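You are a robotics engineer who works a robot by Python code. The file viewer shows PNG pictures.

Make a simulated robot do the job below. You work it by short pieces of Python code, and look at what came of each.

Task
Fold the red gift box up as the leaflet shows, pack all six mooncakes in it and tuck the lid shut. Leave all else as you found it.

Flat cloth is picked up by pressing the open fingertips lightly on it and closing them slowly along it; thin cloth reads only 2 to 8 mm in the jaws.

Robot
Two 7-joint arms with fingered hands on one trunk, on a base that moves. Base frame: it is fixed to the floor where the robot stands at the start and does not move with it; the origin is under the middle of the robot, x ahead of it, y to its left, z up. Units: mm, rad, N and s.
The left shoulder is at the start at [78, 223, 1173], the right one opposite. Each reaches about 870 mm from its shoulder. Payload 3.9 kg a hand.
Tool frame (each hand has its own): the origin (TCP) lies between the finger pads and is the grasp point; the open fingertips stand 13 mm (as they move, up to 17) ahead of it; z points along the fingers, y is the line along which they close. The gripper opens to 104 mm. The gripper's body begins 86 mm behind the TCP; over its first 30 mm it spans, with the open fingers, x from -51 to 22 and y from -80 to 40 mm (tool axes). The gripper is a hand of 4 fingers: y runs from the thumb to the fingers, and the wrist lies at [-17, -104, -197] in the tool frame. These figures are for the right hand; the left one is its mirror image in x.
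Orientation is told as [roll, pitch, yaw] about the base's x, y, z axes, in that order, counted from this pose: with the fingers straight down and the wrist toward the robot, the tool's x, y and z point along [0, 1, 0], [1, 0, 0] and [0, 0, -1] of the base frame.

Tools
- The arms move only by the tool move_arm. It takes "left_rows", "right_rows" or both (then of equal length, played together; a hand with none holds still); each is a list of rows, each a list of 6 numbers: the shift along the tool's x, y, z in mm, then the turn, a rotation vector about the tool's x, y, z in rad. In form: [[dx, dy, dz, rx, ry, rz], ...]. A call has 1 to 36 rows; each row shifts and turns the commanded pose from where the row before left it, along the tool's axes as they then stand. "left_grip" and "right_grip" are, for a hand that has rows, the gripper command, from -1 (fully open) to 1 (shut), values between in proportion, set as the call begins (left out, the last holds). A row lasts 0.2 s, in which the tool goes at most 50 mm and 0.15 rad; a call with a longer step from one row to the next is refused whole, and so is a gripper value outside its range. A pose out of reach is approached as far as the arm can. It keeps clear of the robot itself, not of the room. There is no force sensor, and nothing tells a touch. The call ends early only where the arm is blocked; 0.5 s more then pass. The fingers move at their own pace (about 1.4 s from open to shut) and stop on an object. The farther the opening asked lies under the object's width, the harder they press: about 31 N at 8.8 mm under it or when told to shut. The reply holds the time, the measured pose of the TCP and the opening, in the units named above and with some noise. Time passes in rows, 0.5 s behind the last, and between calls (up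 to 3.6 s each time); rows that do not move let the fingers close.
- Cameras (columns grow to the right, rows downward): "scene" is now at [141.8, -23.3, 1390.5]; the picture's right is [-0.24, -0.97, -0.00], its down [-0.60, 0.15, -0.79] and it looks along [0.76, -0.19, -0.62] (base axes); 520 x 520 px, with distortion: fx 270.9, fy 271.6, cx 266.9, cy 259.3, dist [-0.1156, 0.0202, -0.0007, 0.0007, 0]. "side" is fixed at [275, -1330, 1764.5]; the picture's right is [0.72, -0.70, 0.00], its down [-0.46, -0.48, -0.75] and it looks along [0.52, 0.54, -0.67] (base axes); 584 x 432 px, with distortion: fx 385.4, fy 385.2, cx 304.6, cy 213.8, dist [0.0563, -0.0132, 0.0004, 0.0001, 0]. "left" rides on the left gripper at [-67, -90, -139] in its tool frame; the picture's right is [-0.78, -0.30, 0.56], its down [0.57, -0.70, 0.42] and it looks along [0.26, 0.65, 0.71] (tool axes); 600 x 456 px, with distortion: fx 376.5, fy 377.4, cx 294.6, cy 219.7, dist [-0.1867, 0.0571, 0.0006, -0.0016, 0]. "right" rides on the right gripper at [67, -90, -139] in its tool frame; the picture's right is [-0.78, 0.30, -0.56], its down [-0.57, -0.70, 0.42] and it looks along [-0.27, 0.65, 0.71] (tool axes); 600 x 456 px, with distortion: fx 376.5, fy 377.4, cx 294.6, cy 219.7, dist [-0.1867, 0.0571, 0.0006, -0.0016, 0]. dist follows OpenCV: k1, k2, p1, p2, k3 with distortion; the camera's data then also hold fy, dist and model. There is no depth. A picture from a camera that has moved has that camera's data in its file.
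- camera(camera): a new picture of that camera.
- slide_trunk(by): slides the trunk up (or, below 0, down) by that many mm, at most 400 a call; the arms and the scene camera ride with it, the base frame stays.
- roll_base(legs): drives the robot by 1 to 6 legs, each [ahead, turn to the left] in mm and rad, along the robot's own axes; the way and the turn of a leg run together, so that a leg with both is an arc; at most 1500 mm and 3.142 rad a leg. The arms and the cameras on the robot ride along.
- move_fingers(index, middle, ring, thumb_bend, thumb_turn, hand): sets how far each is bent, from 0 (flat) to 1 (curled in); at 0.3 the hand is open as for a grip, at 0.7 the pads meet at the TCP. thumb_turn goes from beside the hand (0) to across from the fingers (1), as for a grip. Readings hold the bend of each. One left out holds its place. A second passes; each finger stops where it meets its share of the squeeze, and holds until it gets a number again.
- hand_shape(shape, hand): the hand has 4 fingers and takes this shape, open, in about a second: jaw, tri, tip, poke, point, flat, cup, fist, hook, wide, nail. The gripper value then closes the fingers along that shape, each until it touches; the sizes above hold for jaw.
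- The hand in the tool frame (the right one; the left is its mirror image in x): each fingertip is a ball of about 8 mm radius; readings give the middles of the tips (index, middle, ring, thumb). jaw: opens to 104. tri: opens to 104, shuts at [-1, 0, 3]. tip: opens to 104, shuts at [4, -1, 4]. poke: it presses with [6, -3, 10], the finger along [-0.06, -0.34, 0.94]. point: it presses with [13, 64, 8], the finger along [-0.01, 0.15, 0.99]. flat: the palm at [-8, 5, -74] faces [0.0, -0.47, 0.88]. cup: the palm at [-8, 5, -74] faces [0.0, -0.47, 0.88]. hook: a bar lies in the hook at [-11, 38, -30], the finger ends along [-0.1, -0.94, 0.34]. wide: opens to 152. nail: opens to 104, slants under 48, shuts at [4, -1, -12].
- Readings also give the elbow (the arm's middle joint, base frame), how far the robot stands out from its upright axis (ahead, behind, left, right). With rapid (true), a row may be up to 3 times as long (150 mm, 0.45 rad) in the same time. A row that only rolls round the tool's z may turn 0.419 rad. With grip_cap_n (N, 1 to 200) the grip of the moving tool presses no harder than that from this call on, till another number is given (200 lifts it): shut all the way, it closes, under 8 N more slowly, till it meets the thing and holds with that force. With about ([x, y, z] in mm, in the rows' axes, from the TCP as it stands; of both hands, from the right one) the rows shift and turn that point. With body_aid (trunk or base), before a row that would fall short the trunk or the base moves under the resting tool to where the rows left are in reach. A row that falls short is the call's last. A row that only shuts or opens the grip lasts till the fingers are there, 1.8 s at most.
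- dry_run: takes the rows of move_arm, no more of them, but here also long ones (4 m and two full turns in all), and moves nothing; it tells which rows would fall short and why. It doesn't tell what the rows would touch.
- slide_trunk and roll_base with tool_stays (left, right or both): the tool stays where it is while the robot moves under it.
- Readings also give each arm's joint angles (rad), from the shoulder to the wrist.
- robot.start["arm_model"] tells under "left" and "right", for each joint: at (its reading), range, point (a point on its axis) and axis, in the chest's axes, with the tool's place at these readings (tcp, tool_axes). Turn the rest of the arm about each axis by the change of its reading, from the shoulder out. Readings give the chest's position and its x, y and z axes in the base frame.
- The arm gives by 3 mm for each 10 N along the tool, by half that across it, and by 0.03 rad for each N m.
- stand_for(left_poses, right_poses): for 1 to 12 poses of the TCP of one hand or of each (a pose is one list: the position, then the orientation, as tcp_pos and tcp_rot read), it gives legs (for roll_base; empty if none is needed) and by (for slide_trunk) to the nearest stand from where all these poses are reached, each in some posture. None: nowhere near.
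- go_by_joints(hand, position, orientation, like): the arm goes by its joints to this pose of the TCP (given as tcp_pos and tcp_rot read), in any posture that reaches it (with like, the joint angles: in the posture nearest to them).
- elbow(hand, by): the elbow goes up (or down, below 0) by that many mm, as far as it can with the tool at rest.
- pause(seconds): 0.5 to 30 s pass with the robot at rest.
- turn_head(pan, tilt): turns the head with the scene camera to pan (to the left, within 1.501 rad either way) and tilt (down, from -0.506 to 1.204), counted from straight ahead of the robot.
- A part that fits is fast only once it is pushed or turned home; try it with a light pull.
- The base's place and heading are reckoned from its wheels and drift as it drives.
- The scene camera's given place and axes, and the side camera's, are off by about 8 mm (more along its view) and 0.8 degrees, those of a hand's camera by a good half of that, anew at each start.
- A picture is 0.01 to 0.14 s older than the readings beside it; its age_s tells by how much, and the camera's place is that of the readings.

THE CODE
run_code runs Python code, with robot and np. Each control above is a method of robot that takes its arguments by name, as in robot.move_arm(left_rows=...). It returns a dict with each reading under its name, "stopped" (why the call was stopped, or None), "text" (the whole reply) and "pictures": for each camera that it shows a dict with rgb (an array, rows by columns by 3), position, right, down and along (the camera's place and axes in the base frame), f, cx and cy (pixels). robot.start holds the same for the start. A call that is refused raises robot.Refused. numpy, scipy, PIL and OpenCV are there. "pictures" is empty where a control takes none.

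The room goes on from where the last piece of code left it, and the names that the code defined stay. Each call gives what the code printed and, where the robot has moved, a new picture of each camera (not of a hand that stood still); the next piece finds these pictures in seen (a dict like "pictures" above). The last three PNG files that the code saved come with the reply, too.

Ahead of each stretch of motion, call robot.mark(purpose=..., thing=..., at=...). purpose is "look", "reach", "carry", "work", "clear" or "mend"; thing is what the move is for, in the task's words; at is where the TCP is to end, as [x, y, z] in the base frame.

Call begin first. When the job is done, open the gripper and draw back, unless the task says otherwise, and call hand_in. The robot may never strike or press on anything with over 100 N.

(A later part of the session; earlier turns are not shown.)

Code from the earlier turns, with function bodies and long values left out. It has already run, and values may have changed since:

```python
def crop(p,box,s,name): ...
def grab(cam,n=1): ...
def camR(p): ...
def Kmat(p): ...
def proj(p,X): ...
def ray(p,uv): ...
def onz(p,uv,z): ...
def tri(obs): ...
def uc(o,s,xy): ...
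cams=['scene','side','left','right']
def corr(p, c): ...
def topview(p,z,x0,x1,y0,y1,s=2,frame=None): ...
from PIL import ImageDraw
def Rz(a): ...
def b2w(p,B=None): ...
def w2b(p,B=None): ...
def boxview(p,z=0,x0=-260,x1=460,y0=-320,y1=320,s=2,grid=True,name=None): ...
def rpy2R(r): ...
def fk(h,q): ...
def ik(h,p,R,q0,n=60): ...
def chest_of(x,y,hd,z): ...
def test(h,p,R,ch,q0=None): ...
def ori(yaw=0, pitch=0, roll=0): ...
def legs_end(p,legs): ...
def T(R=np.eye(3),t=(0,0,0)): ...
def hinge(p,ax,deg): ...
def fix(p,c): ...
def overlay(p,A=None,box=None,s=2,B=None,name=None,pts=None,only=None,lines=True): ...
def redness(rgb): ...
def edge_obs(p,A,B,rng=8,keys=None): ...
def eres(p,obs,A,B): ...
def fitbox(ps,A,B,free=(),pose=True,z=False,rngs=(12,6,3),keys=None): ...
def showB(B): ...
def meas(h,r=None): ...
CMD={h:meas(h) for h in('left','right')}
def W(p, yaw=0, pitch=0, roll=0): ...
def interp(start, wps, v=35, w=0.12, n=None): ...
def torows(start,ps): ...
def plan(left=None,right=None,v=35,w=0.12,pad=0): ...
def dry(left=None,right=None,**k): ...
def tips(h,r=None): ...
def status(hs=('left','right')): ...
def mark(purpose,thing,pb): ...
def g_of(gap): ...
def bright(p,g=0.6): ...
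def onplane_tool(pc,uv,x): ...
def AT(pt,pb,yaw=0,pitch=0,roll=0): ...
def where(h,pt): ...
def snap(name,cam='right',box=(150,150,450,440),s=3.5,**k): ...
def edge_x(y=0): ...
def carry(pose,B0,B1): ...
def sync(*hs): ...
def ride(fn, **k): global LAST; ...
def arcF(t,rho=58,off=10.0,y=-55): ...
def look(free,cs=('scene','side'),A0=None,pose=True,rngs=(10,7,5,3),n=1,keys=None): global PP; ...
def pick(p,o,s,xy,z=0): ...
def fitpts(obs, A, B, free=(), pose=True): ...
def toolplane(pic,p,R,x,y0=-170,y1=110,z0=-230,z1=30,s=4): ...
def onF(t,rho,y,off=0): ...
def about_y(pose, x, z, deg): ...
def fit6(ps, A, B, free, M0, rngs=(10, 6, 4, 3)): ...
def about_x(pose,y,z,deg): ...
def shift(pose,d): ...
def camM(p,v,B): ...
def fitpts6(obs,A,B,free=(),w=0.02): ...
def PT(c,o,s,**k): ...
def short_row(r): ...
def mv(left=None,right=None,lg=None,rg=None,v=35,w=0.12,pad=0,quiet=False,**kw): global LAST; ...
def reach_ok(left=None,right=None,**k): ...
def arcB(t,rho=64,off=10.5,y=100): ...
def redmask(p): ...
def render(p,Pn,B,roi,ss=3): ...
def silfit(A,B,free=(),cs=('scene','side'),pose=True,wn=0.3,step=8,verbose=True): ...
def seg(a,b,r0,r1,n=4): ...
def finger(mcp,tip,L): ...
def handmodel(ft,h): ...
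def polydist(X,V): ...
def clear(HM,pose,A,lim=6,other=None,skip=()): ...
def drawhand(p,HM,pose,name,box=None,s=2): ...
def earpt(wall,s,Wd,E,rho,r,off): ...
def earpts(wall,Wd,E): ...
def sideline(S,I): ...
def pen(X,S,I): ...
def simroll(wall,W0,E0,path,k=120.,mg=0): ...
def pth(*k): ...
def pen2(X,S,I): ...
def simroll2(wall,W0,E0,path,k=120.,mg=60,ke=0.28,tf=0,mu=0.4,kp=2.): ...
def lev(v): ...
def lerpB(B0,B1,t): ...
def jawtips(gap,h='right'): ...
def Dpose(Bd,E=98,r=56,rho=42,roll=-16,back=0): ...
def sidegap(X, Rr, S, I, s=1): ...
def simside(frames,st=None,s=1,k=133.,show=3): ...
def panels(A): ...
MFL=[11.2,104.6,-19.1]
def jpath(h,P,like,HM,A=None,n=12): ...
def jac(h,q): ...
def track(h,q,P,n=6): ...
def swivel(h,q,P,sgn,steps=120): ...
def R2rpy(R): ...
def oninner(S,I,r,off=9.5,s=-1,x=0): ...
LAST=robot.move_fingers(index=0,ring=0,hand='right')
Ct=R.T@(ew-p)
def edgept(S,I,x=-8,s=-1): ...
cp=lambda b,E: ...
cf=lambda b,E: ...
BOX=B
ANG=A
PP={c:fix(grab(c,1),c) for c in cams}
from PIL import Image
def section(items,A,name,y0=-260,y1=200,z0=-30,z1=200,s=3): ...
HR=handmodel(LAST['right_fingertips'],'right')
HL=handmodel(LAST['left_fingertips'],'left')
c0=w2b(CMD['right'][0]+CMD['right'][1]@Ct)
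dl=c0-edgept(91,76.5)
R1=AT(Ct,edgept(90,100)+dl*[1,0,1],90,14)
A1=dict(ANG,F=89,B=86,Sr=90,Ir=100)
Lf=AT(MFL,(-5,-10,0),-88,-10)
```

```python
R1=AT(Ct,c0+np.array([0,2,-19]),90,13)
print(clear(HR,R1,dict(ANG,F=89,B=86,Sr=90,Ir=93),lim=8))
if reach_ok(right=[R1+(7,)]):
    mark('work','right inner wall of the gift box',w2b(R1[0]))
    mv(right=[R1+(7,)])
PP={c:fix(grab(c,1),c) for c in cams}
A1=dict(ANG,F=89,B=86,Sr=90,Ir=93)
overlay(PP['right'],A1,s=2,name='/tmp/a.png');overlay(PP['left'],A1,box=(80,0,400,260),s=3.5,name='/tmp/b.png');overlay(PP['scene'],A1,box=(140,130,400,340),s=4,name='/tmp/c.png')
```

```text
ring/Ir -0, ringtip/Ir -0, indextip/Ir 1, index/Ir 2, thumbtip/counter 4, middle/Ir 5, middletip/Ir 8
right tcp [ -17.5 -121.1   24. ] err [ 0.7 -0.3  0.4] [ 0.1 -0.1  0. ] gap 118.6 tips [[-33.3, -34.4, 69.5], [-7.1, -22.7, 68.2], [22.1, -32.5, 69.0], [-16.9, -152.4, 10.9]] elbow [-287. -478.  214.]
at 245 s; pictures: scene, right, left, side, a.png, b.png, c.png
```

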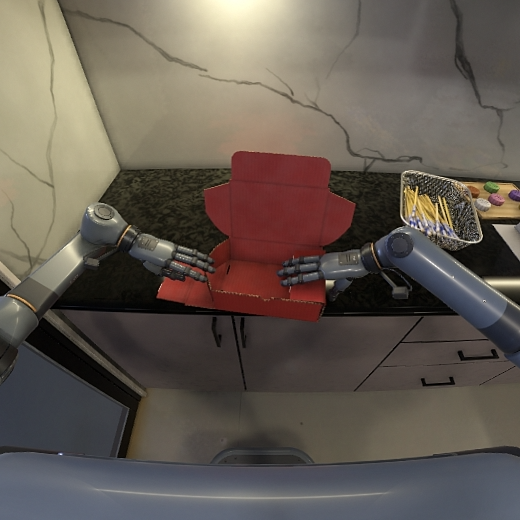

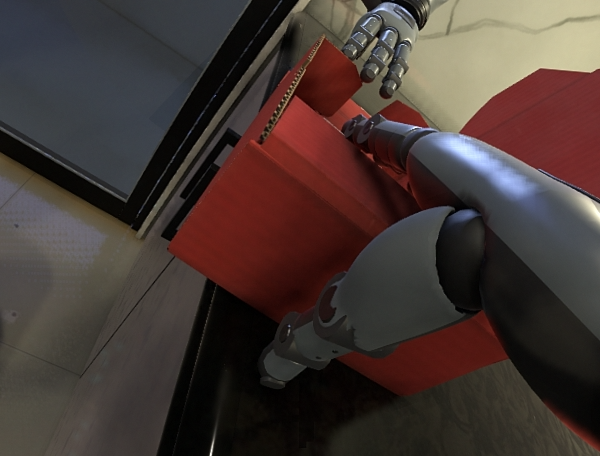

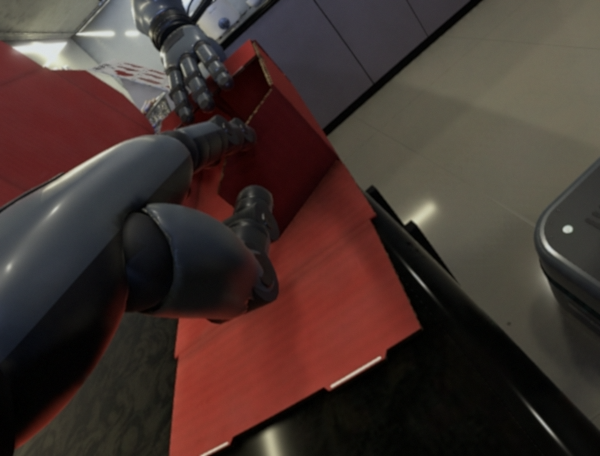

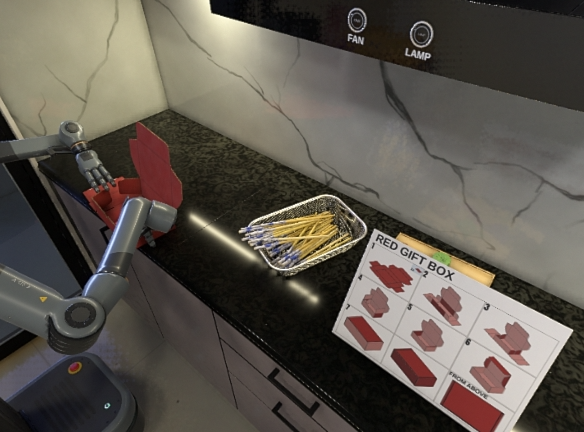

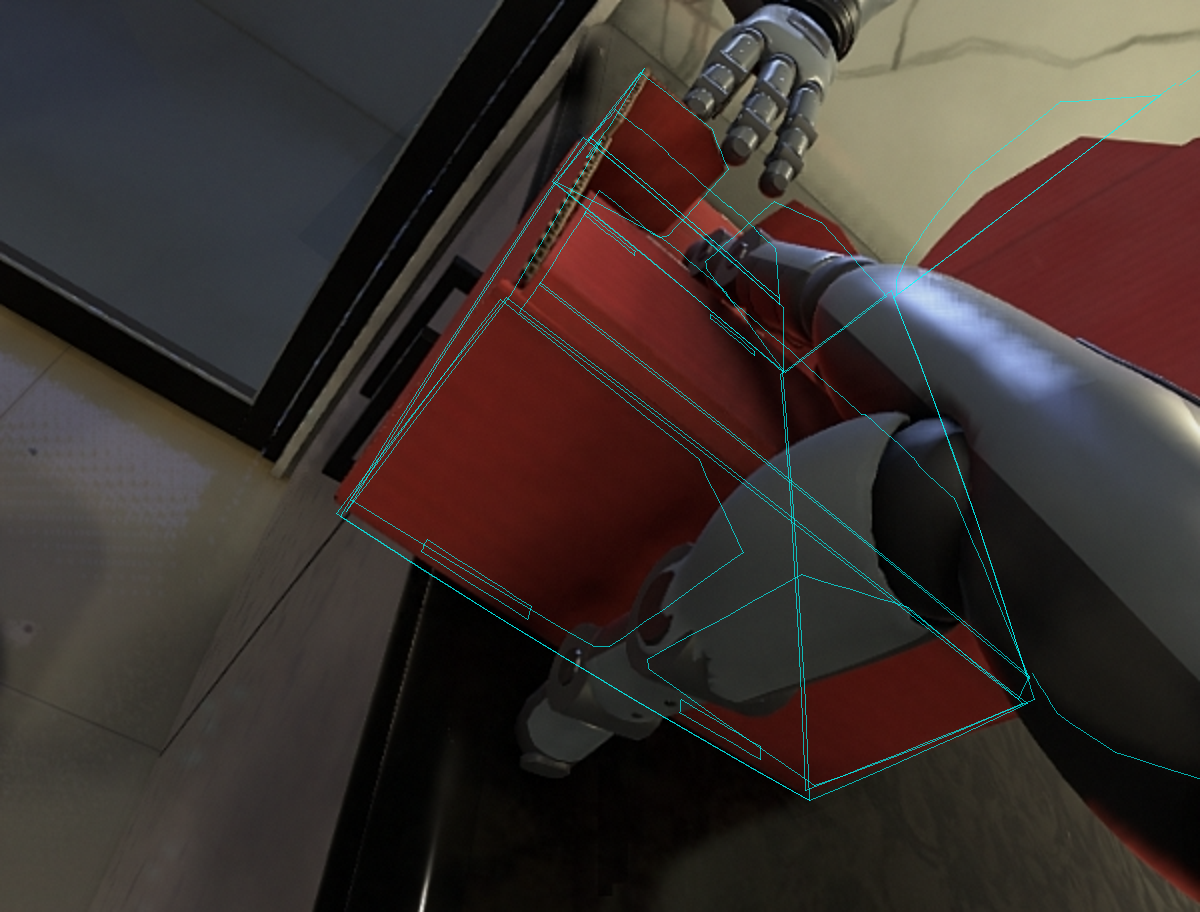

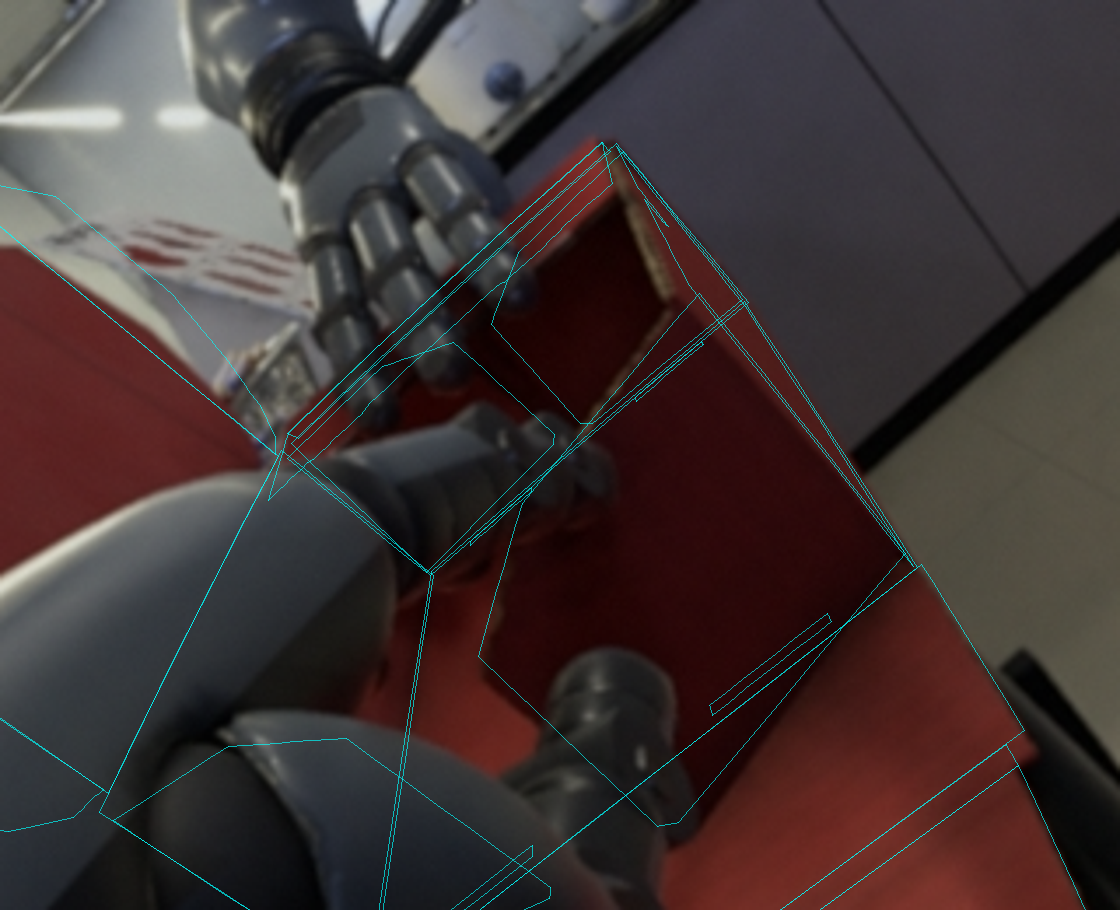

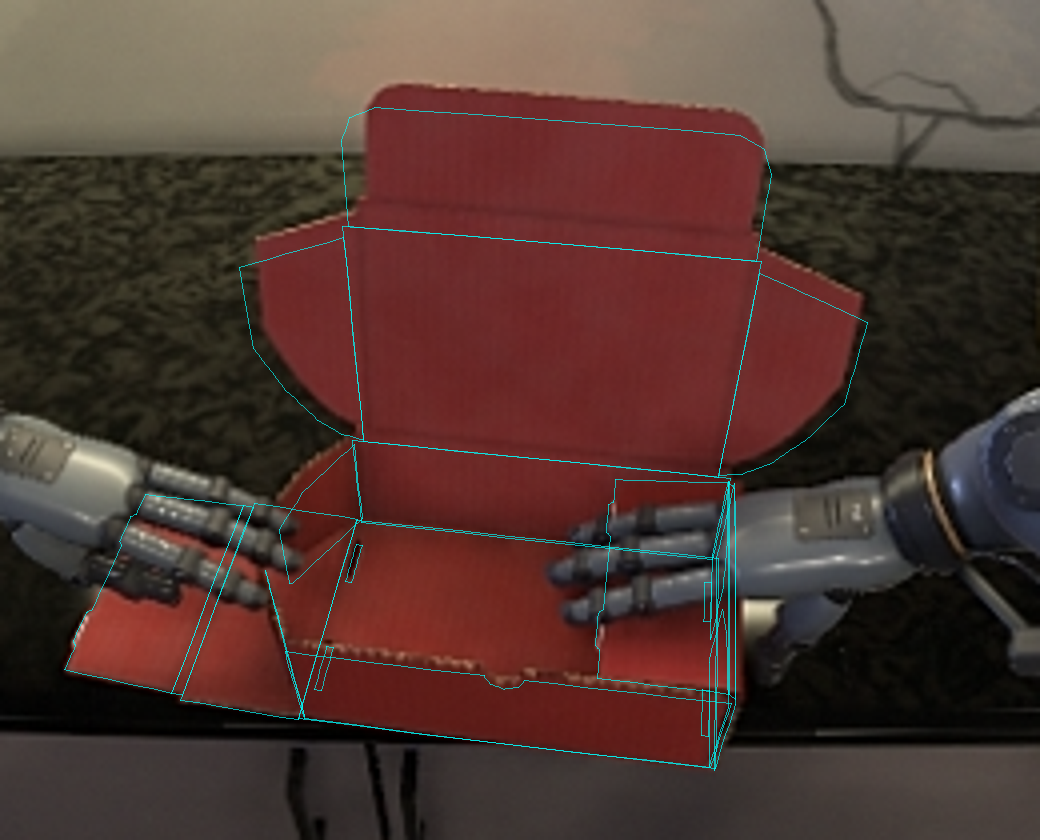

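```python
pl=grab('left',6); pr=grab('right',3); ps=grab('side',3); psc=grab('scene',3)
def gam(p,g=0.5): return (255*(p['rgb']/255.)**g).astype(np.uint8)
crop(gam(pl,0.45),(140,30,300,190),6,'/tmp/a.png'); crop(gam(ps,0.7),(70,140,210,260),7,'/tmp/b.png'); crop(gam(psc,0.7),(255,225,355,330),9,'/tmp/c.png')
```

```text
at 245 s; pictures: a.png, b.png, c.png
```

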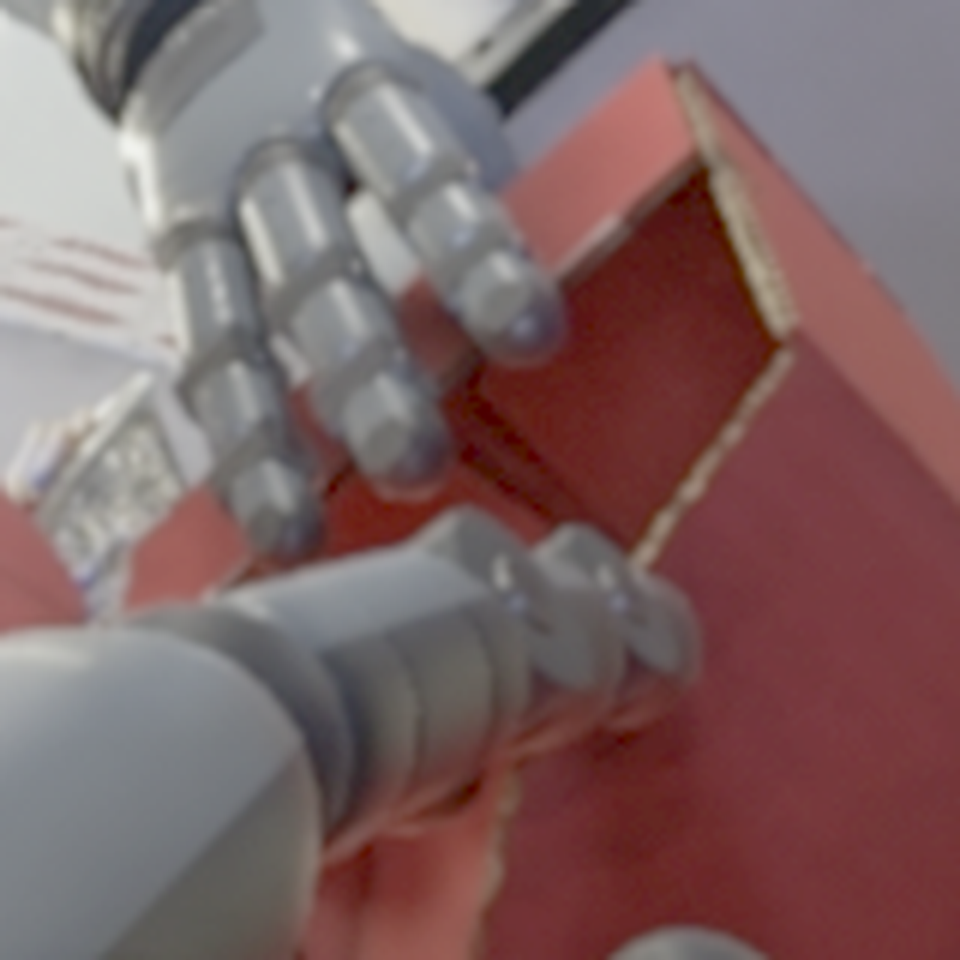

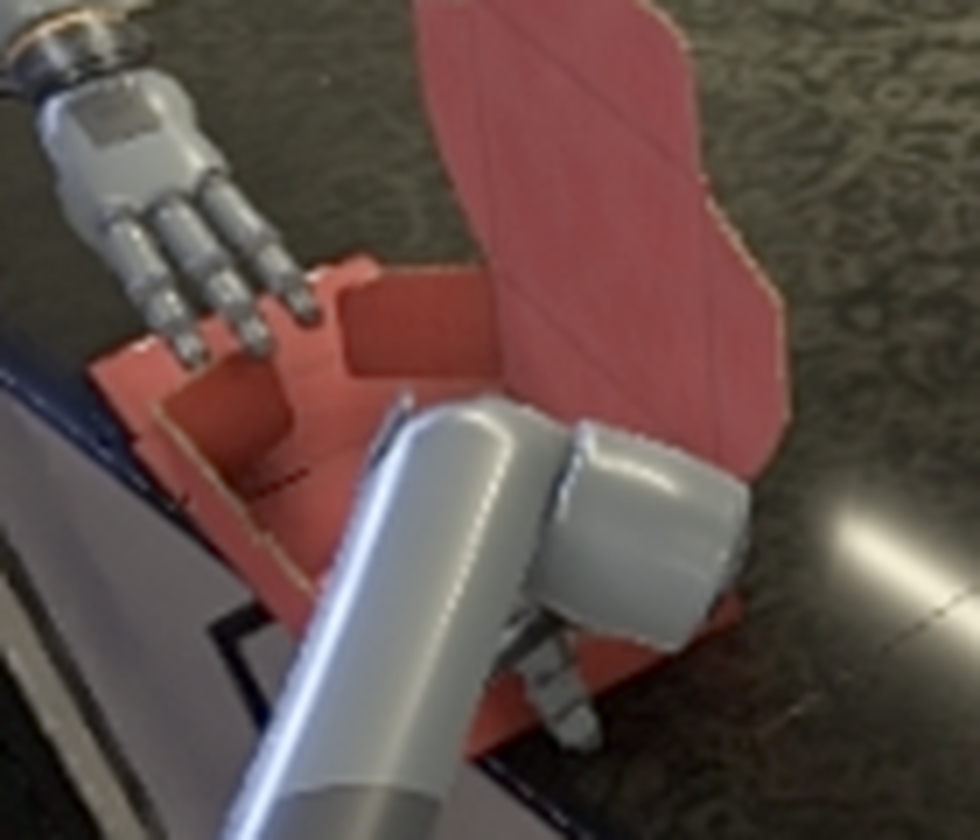

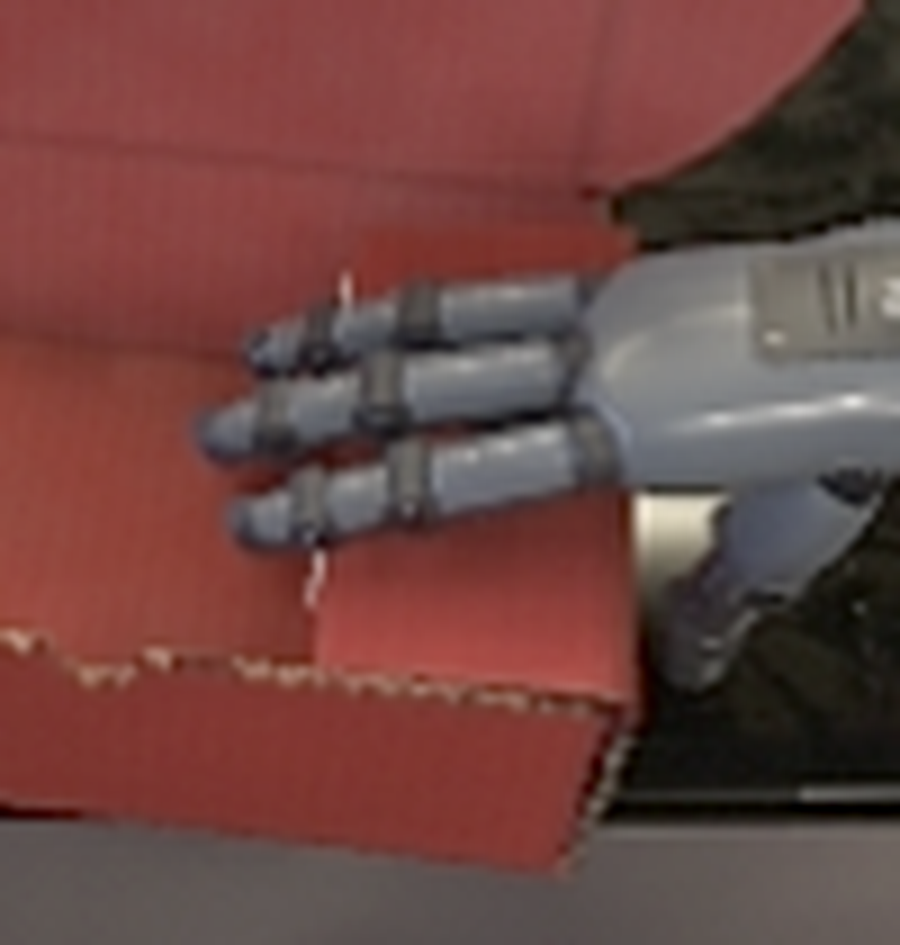

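```python
ANG=dict(ANG,F=88,B=79.5,Sr=89,Ir=94)
HR=handmodel(LAST['right_fingertips'],'right')
wl=[AT(MFL,(-18,128,100),-91,12)+(25,),AT(MFL,(-10,60,92),-90,2),AT(MFL,(-5,14,55),-88,-8),AT(MFL,(-5,8,18),-88,-12,0)+(25,),AT(MFL,(-5,8,-8),-88,-12)+(10,)]
for q in interp(CMD['left'],wl):
    print(w2b(q[0]+q[1]@MFL).round(),clear(HL,q,ANG,other=(HR,CMD['right'])))
print(reach_ok(left=wl))
```

```text
[-20. 133.  80.] 
[-18. 128. 100.] 
[-14.  94.  96.] 
[-10.  60.  92.] 
[-8. 37. 74.] 
[-5. 14. 55.] 
[-5. 11. 37.] 
[-5.  8. 18.] 
[-5.  8.  9.] middletip/floor -1, middletip/counter 2, ringtip/floor 4
[-5.  8.  1.] middletip/floor -9, middletip/counter -7, ringtip/floor -5, ringtip/counter -2, indextip/floor 1, indextip/counter 4, middle/floor 6
[-5.  8. -8.] middletip/floor -9, middletip/counter -8, ringtip/counter -8, indextip/floor -7, ringtip/floor -7, indextip/counter -5, middle/floor -3, ring/floor -0, middle/counter -0, ring/counter 3, thumbtip/floor 6
True
at 245 s; pictures: scene, side
```

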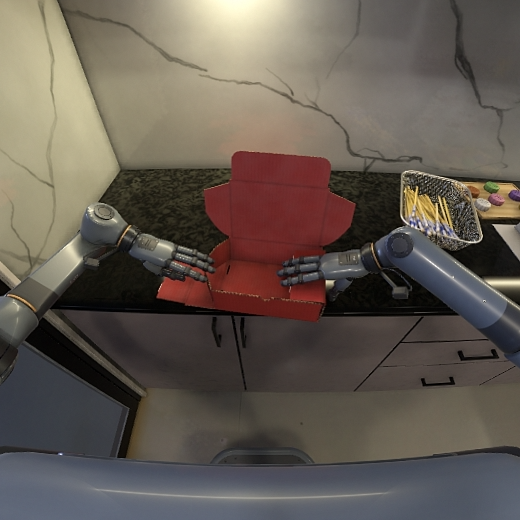

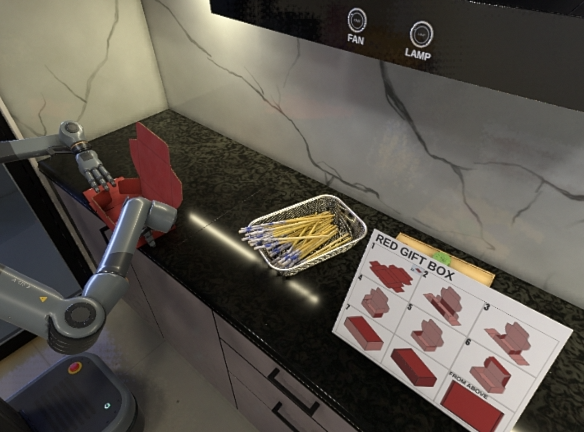

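```python
wl[-1]=AT(MFL,(-5,8,-4),-88,-12)+(11,)
mark('reach','floor of the gift box (hold it down)',w2b(wl[-1][0]))
mv(left=wl)
print(LAST['left_fingertips']); status(['right'])
PP={c:fix(grab(c,1),c) for c in cams}
overlay(bright(PP['right']),s=2,name='/tmp/a.png');overlay(bright(PP['left']),s=2,name='/tmp/b.png');overlay(PP['scene'],box=(140,130,400,340),s=4,name='/tmp/c.png')
```

```text
left tcp [-18.6 112.1   3.8] err [ 1.3 -1.8  4.7] [-1.8 -0.6  0.1] gap 44.3 tips [[-31.0, 17.2, 9.4], [-3.3, 3.3, 5.7], [22.9, 16.1, 7.7], [-31.1, 71.9, 25.7]] elbow [-296.  367.  230.]
[[-15.8, 91.8, -22.4], [11.3, 107.2, -21.1], [38.0, 95.3, -20.7], [-13.7, 35.1, -28.7]]
right tcp [ -17.3 -120.9   24.2] err [ 0.9 -0.1  0.6] [ 0.1 -0.3 -0. ] gap 125.4 tips [[-34.2, -30.1, 76.2], [-6.9, -22.6, 68.5], [21.8, -32.9, 68.8], [-16.7, -152.2, 11.0]] elbow [-285. -477.  215.]
at 247 s; pictures: scene, right, left, side, a.png, b.png, c.png
```

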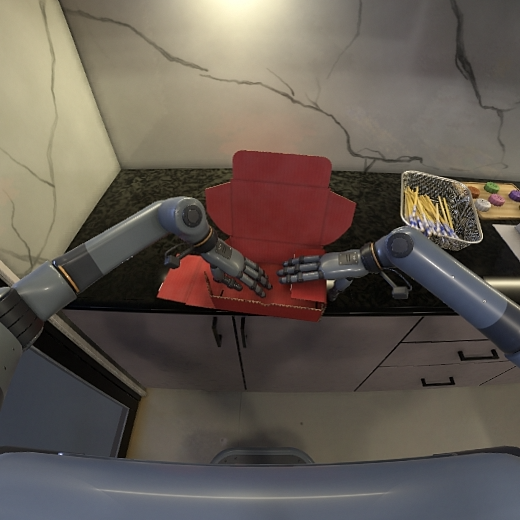

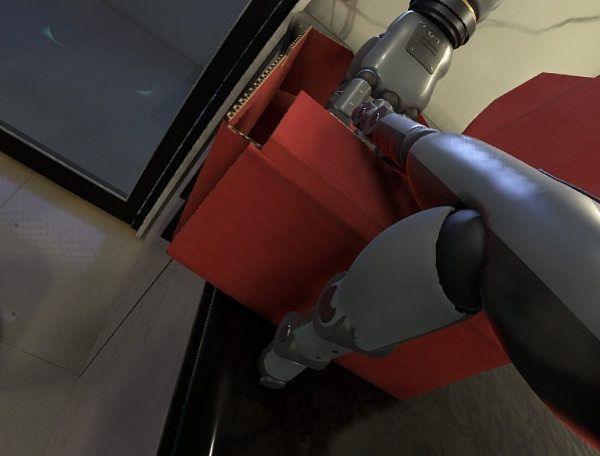

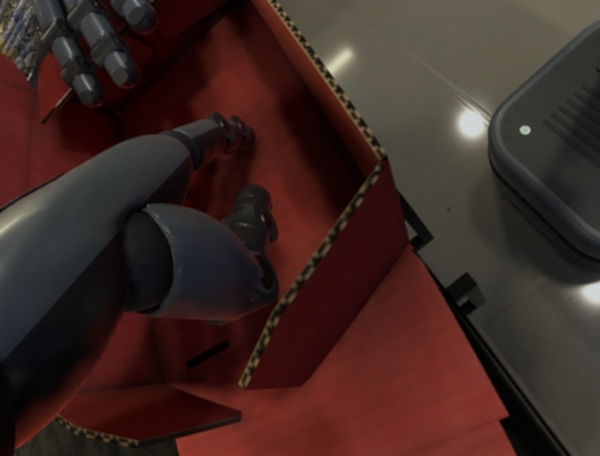

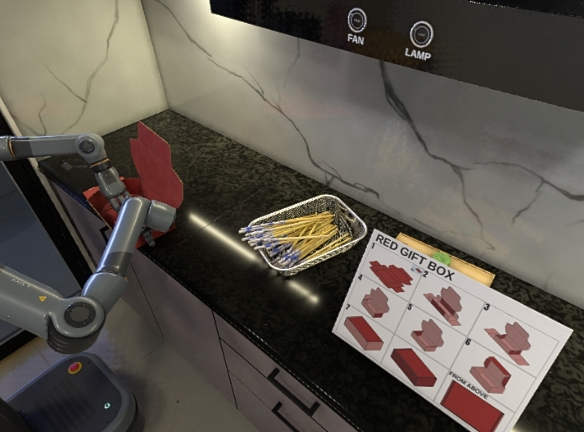

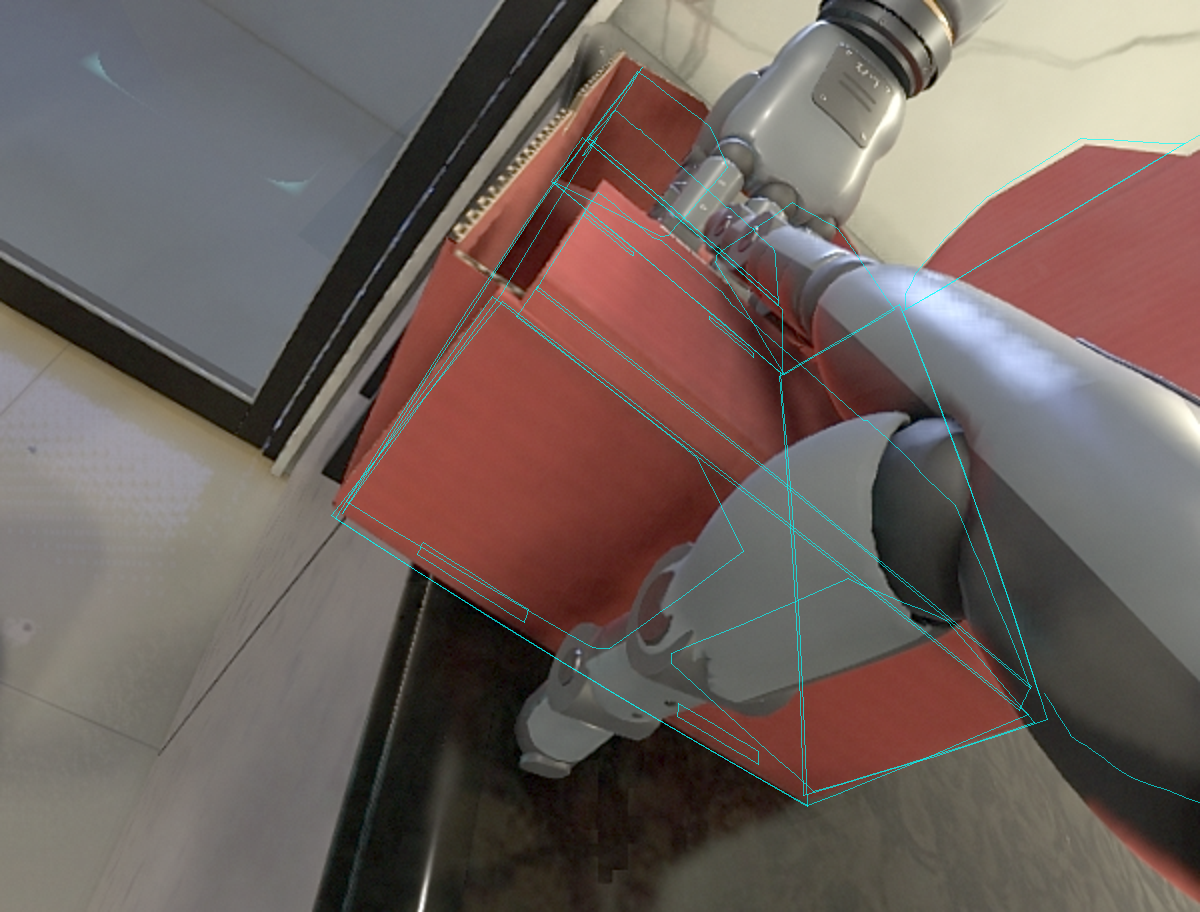

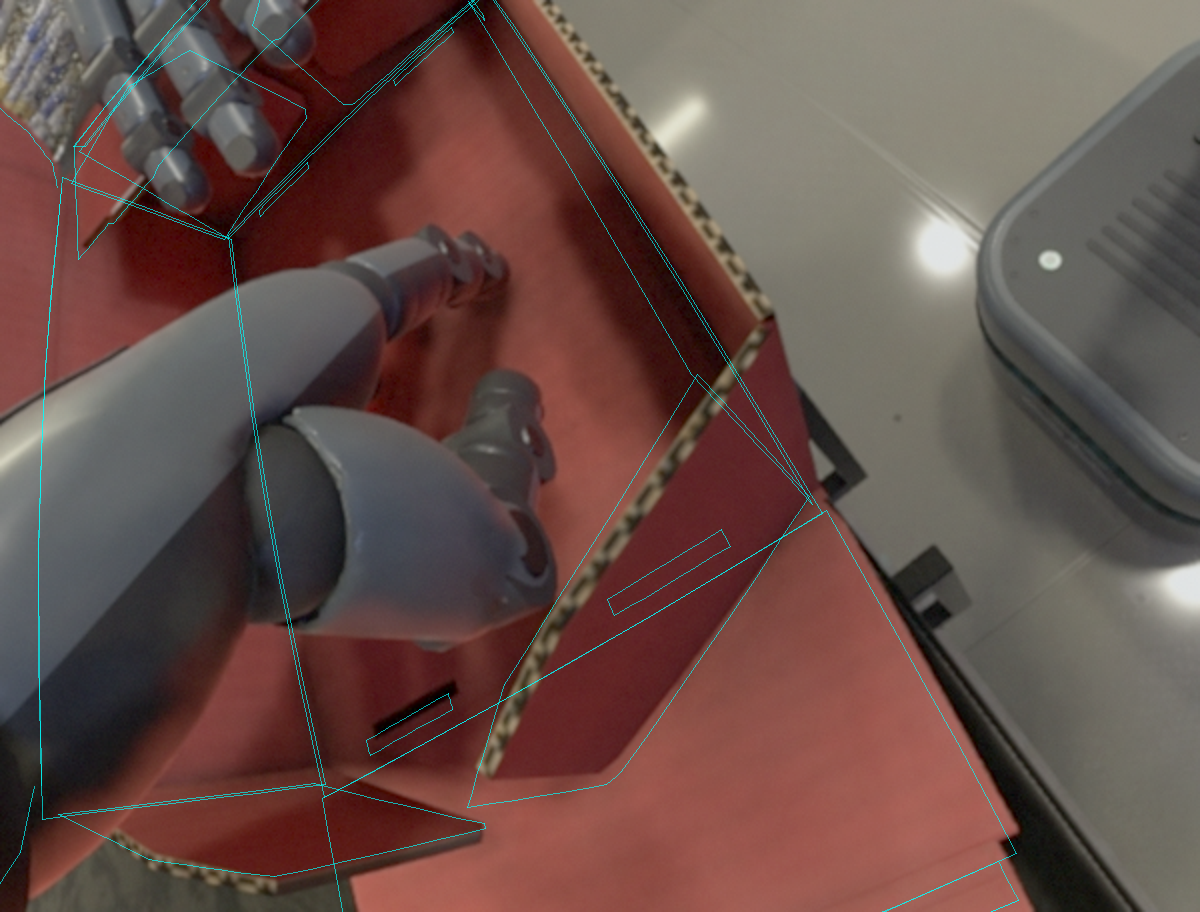

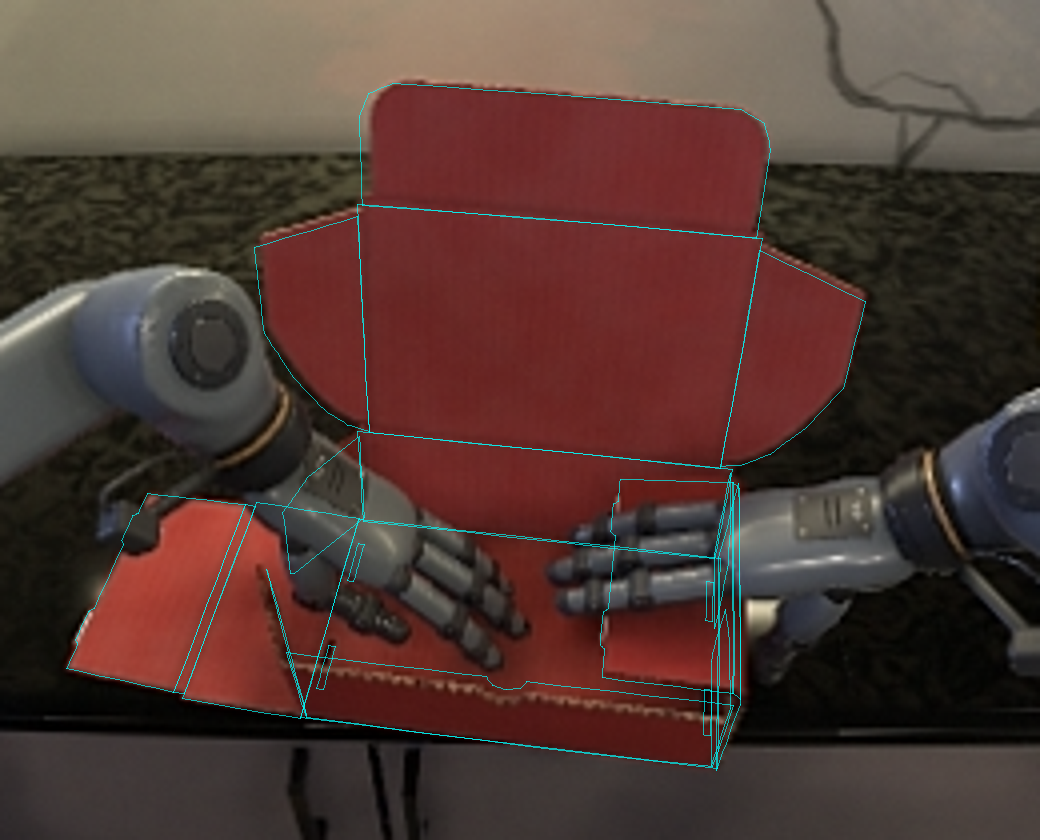

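```python
ANG=dict(ANG,F=78,Ir=92)
mark('work','right side wall of the gift box',w2b(CMD['right'][0]))
mv(right=[shift(CMD['right'],(0,-2,1))],grip_cap_n=4,quiet=True)
LAST=robot.move_fingers(hand='right',thumb_bend=0.93)
status(['right']); print(LAST['right_bend'],LAST['right_fingertips'],LAST['stopped'])
PP={c:fix(grab(c,1),c) for c in cams}
overlay(bright(PP['right']),s=2,name='/tmp/a.png')
```

```text
right tcp [ -18.5 -122.5   25.5] err [-0.3  0.2  0.9] [ 0.  -0.2 -0.1] gap 104.5 tips [[-35.2, -35.2, 72.5], [-7.9, -24.1, 69.6], [20.8, -34.5, 69.9], [-20.0, -139.4, 16.0]] elbow [-285. -478.  216.]
[0.0, 0.0, 0.01, 0.32, 1.0] [[16.8, 95.6, -26.2], [-10.5, 105.8, -20.8], [-39.2, 95.8, -23.3], [1.5, -18.6, 5.4]] None
at 249 s; pictures: scene, right, side, a.png
```

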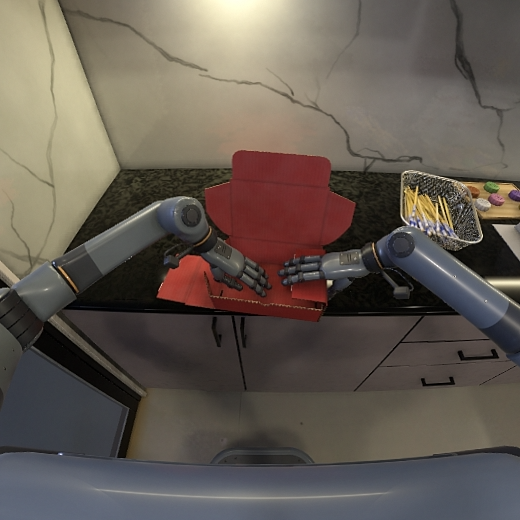

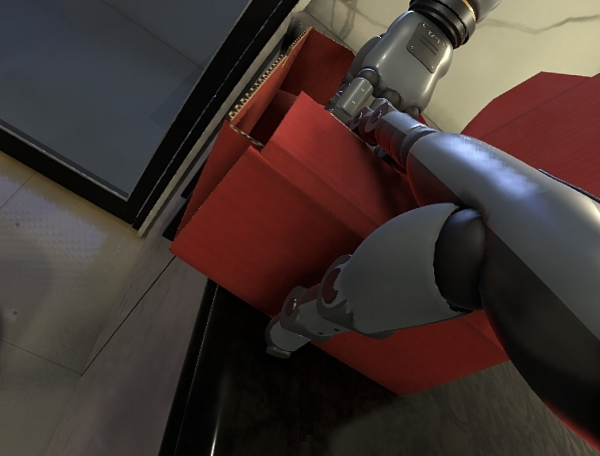

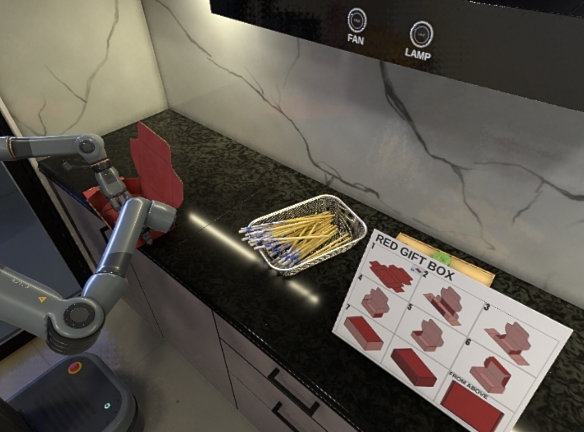

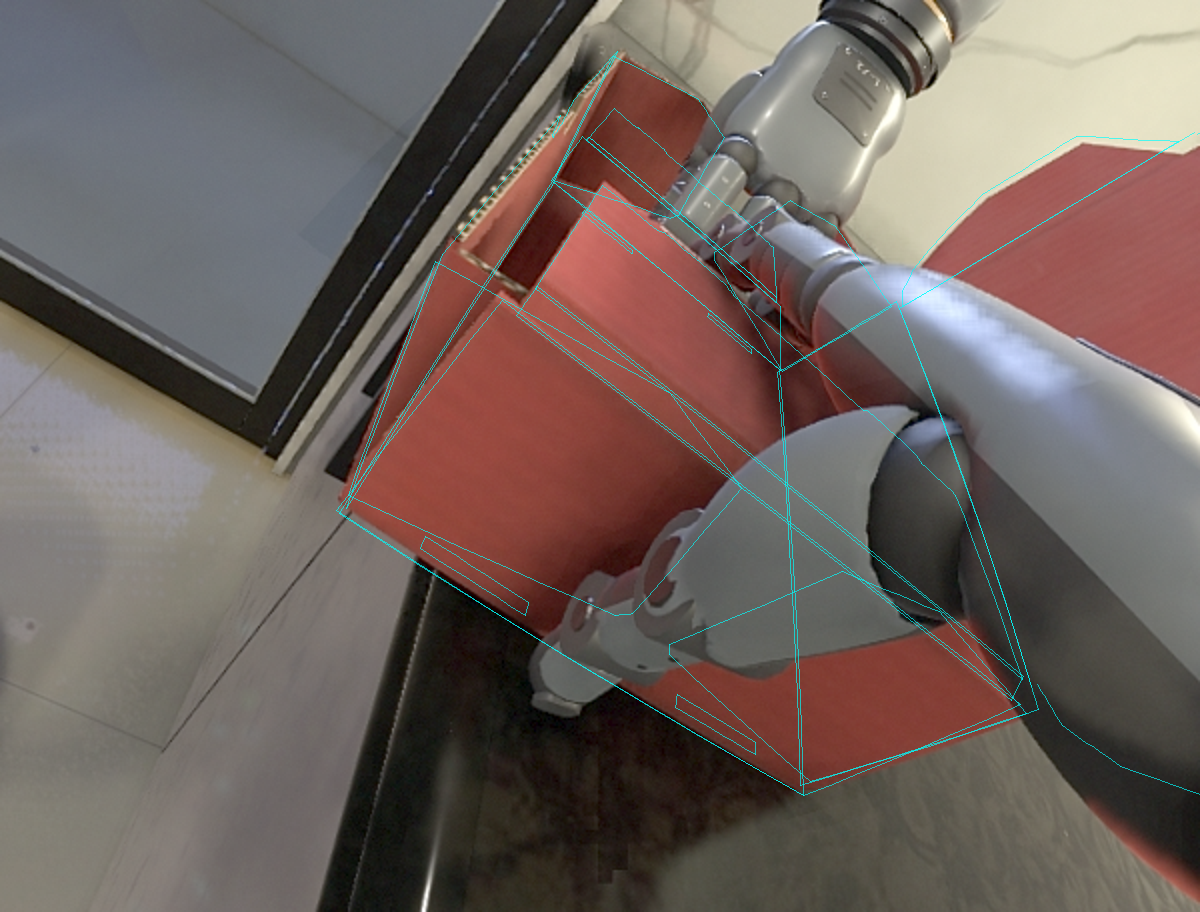

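```python
print(LAST['text'][:600])
pr=fix(grab('right',3),'right'); ps=fix(grab('side',4),'side'); psc=fix(grab('scene',4),'scene')
tp=b2w(tips('right'))
overlay(bright(pr,0.5),box=(200,220,420,420),s=4.5,name='/tmp/a.png',pts=tp,lines=False)
overlay(bright(ps,0.6),box=(115,200,195,260),s=11,name='/tmp/b.png',pts=tp,only=['Sr','floor'])
overlay(bright(psc,0.6),box=(300,255,360,325),s=12,name='/tmp/c.png',pts=tp,only=['Sr','floor'])
```

```text
clock: 249.2
left_tcp_pos: [534.7, -117.2, 867.0]
left_tcp_rot: [0.014, 0.167, -1.553]
left_finger_gap: 44.3
left_shape: fingers
left_bend: [0.02, 0.0, 0.02, 0.99, 1.0]
left_fingertips: [[-15.8, 91.8, -22.4], [11.1, 105.0, -18.7], [38.0, 95.3, -20.7], [-12.7, 34.9, -28.0]]
left_joint angles: [0.764, 0.787, -0.845, 1.414, -1.63, 1.264, 2.009]
left_elbow: [266.1, 146.4, 1091.6]
right_tcp_pos: [531.1, -349.7, 887.5]
right_tcp_rot: [-0.003, -0.227, 1.551]
right_finger_gap: 104.5
right_shape: fingers
right_bend: [0.0, 0.0, 0.01, 0.32, 1.0]
right_fingertips: [[16.8, 95.6, -26.2], [-10.5, 105.8, -20.
at 249 s; pictures: a.png, b.png, c.png
```

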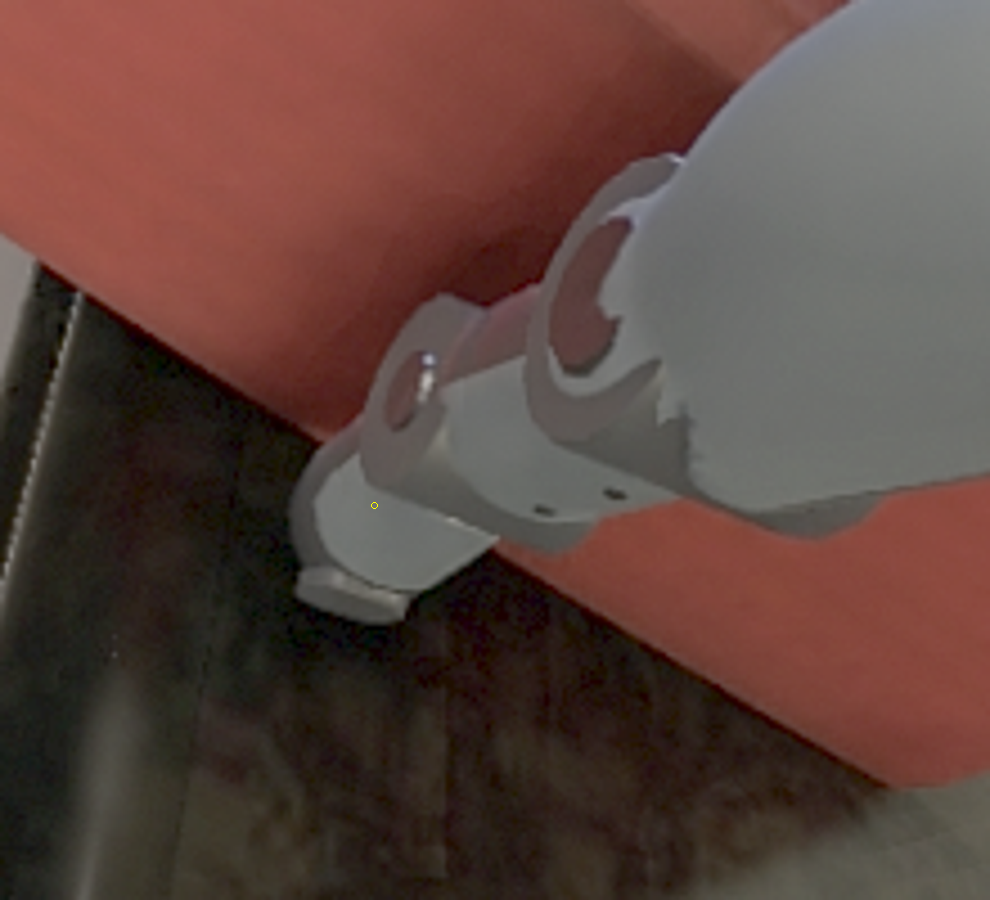

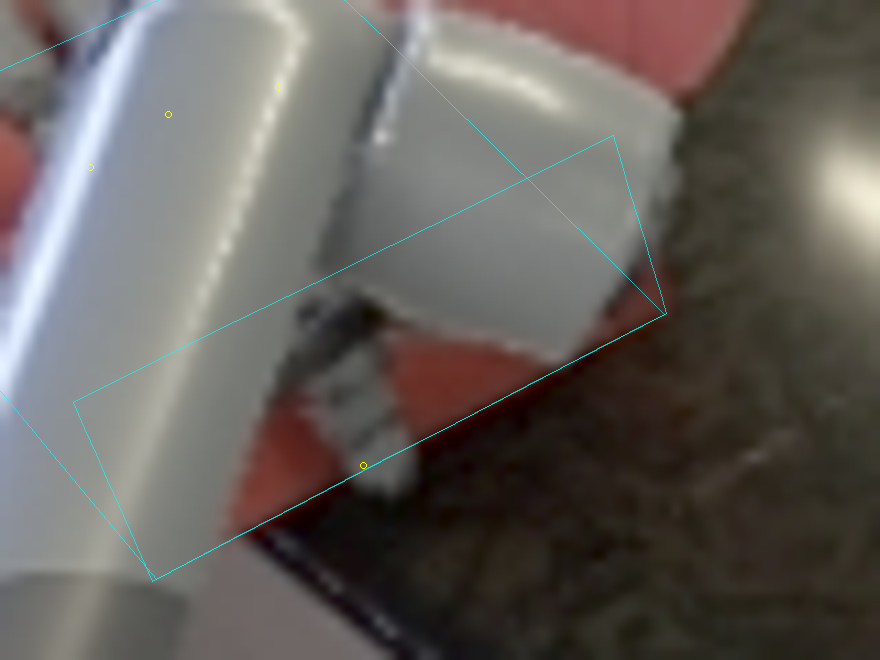

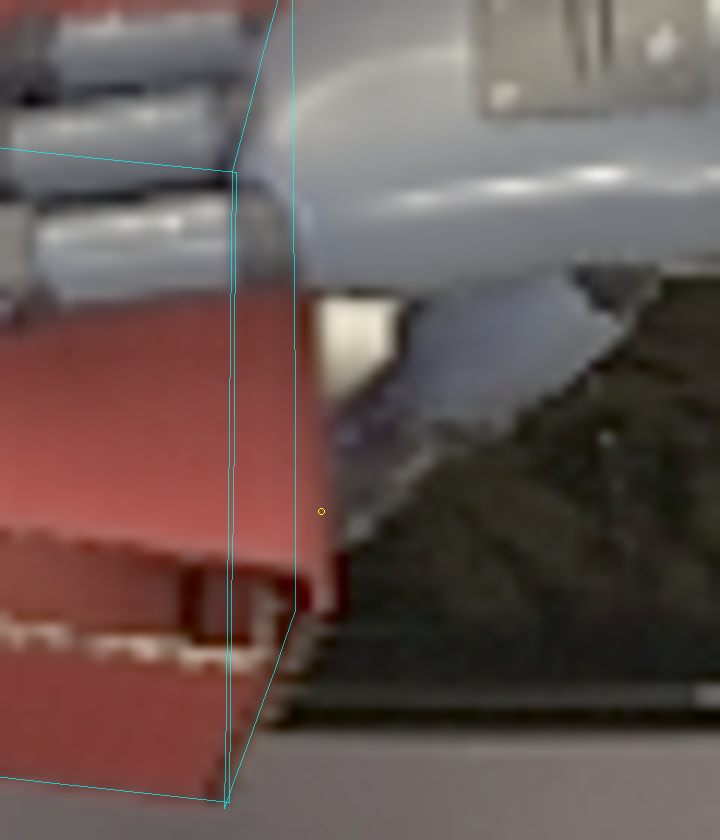

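```python
mv(right=[shift(CMD['right'],(0,-12,0))+(3,)])
print(LAST['right_bend'],LAST['right_fingertips'],LAST['stopped'])
PP={c:fix(grab(c,1),c) for c in cams}
overlay(bright(PP['right']),s=2,name='/tmp/a.png');overlay(PP['scene'],box=(230,220,370,330),s=7,name='/tmp/c.png')
```

```text
right tcp [ -18.3 -133.7   27.3] err [-0.1  1.   2.7] [ 0.  -0.3  0.1] gap 99.6 tips [[-35.7, -46.1, 75.8], [-8.1, -35.3, 71.4], [20.8, -44.7, 73.0], [-21.1, -144.7, 19.4]] elbow [-292. -483.  220.]
[0.0, 0.0, 0.0, 0.32, 1.0] [[17.1, 96.3, -27.6], [-10.5, 105.8, -20.8], [-39.4, 96.9, -24.3], [2.9, -12.5, 5.2]] None
at 250 s; pictures: scene, right, side, a.png, c.png
```

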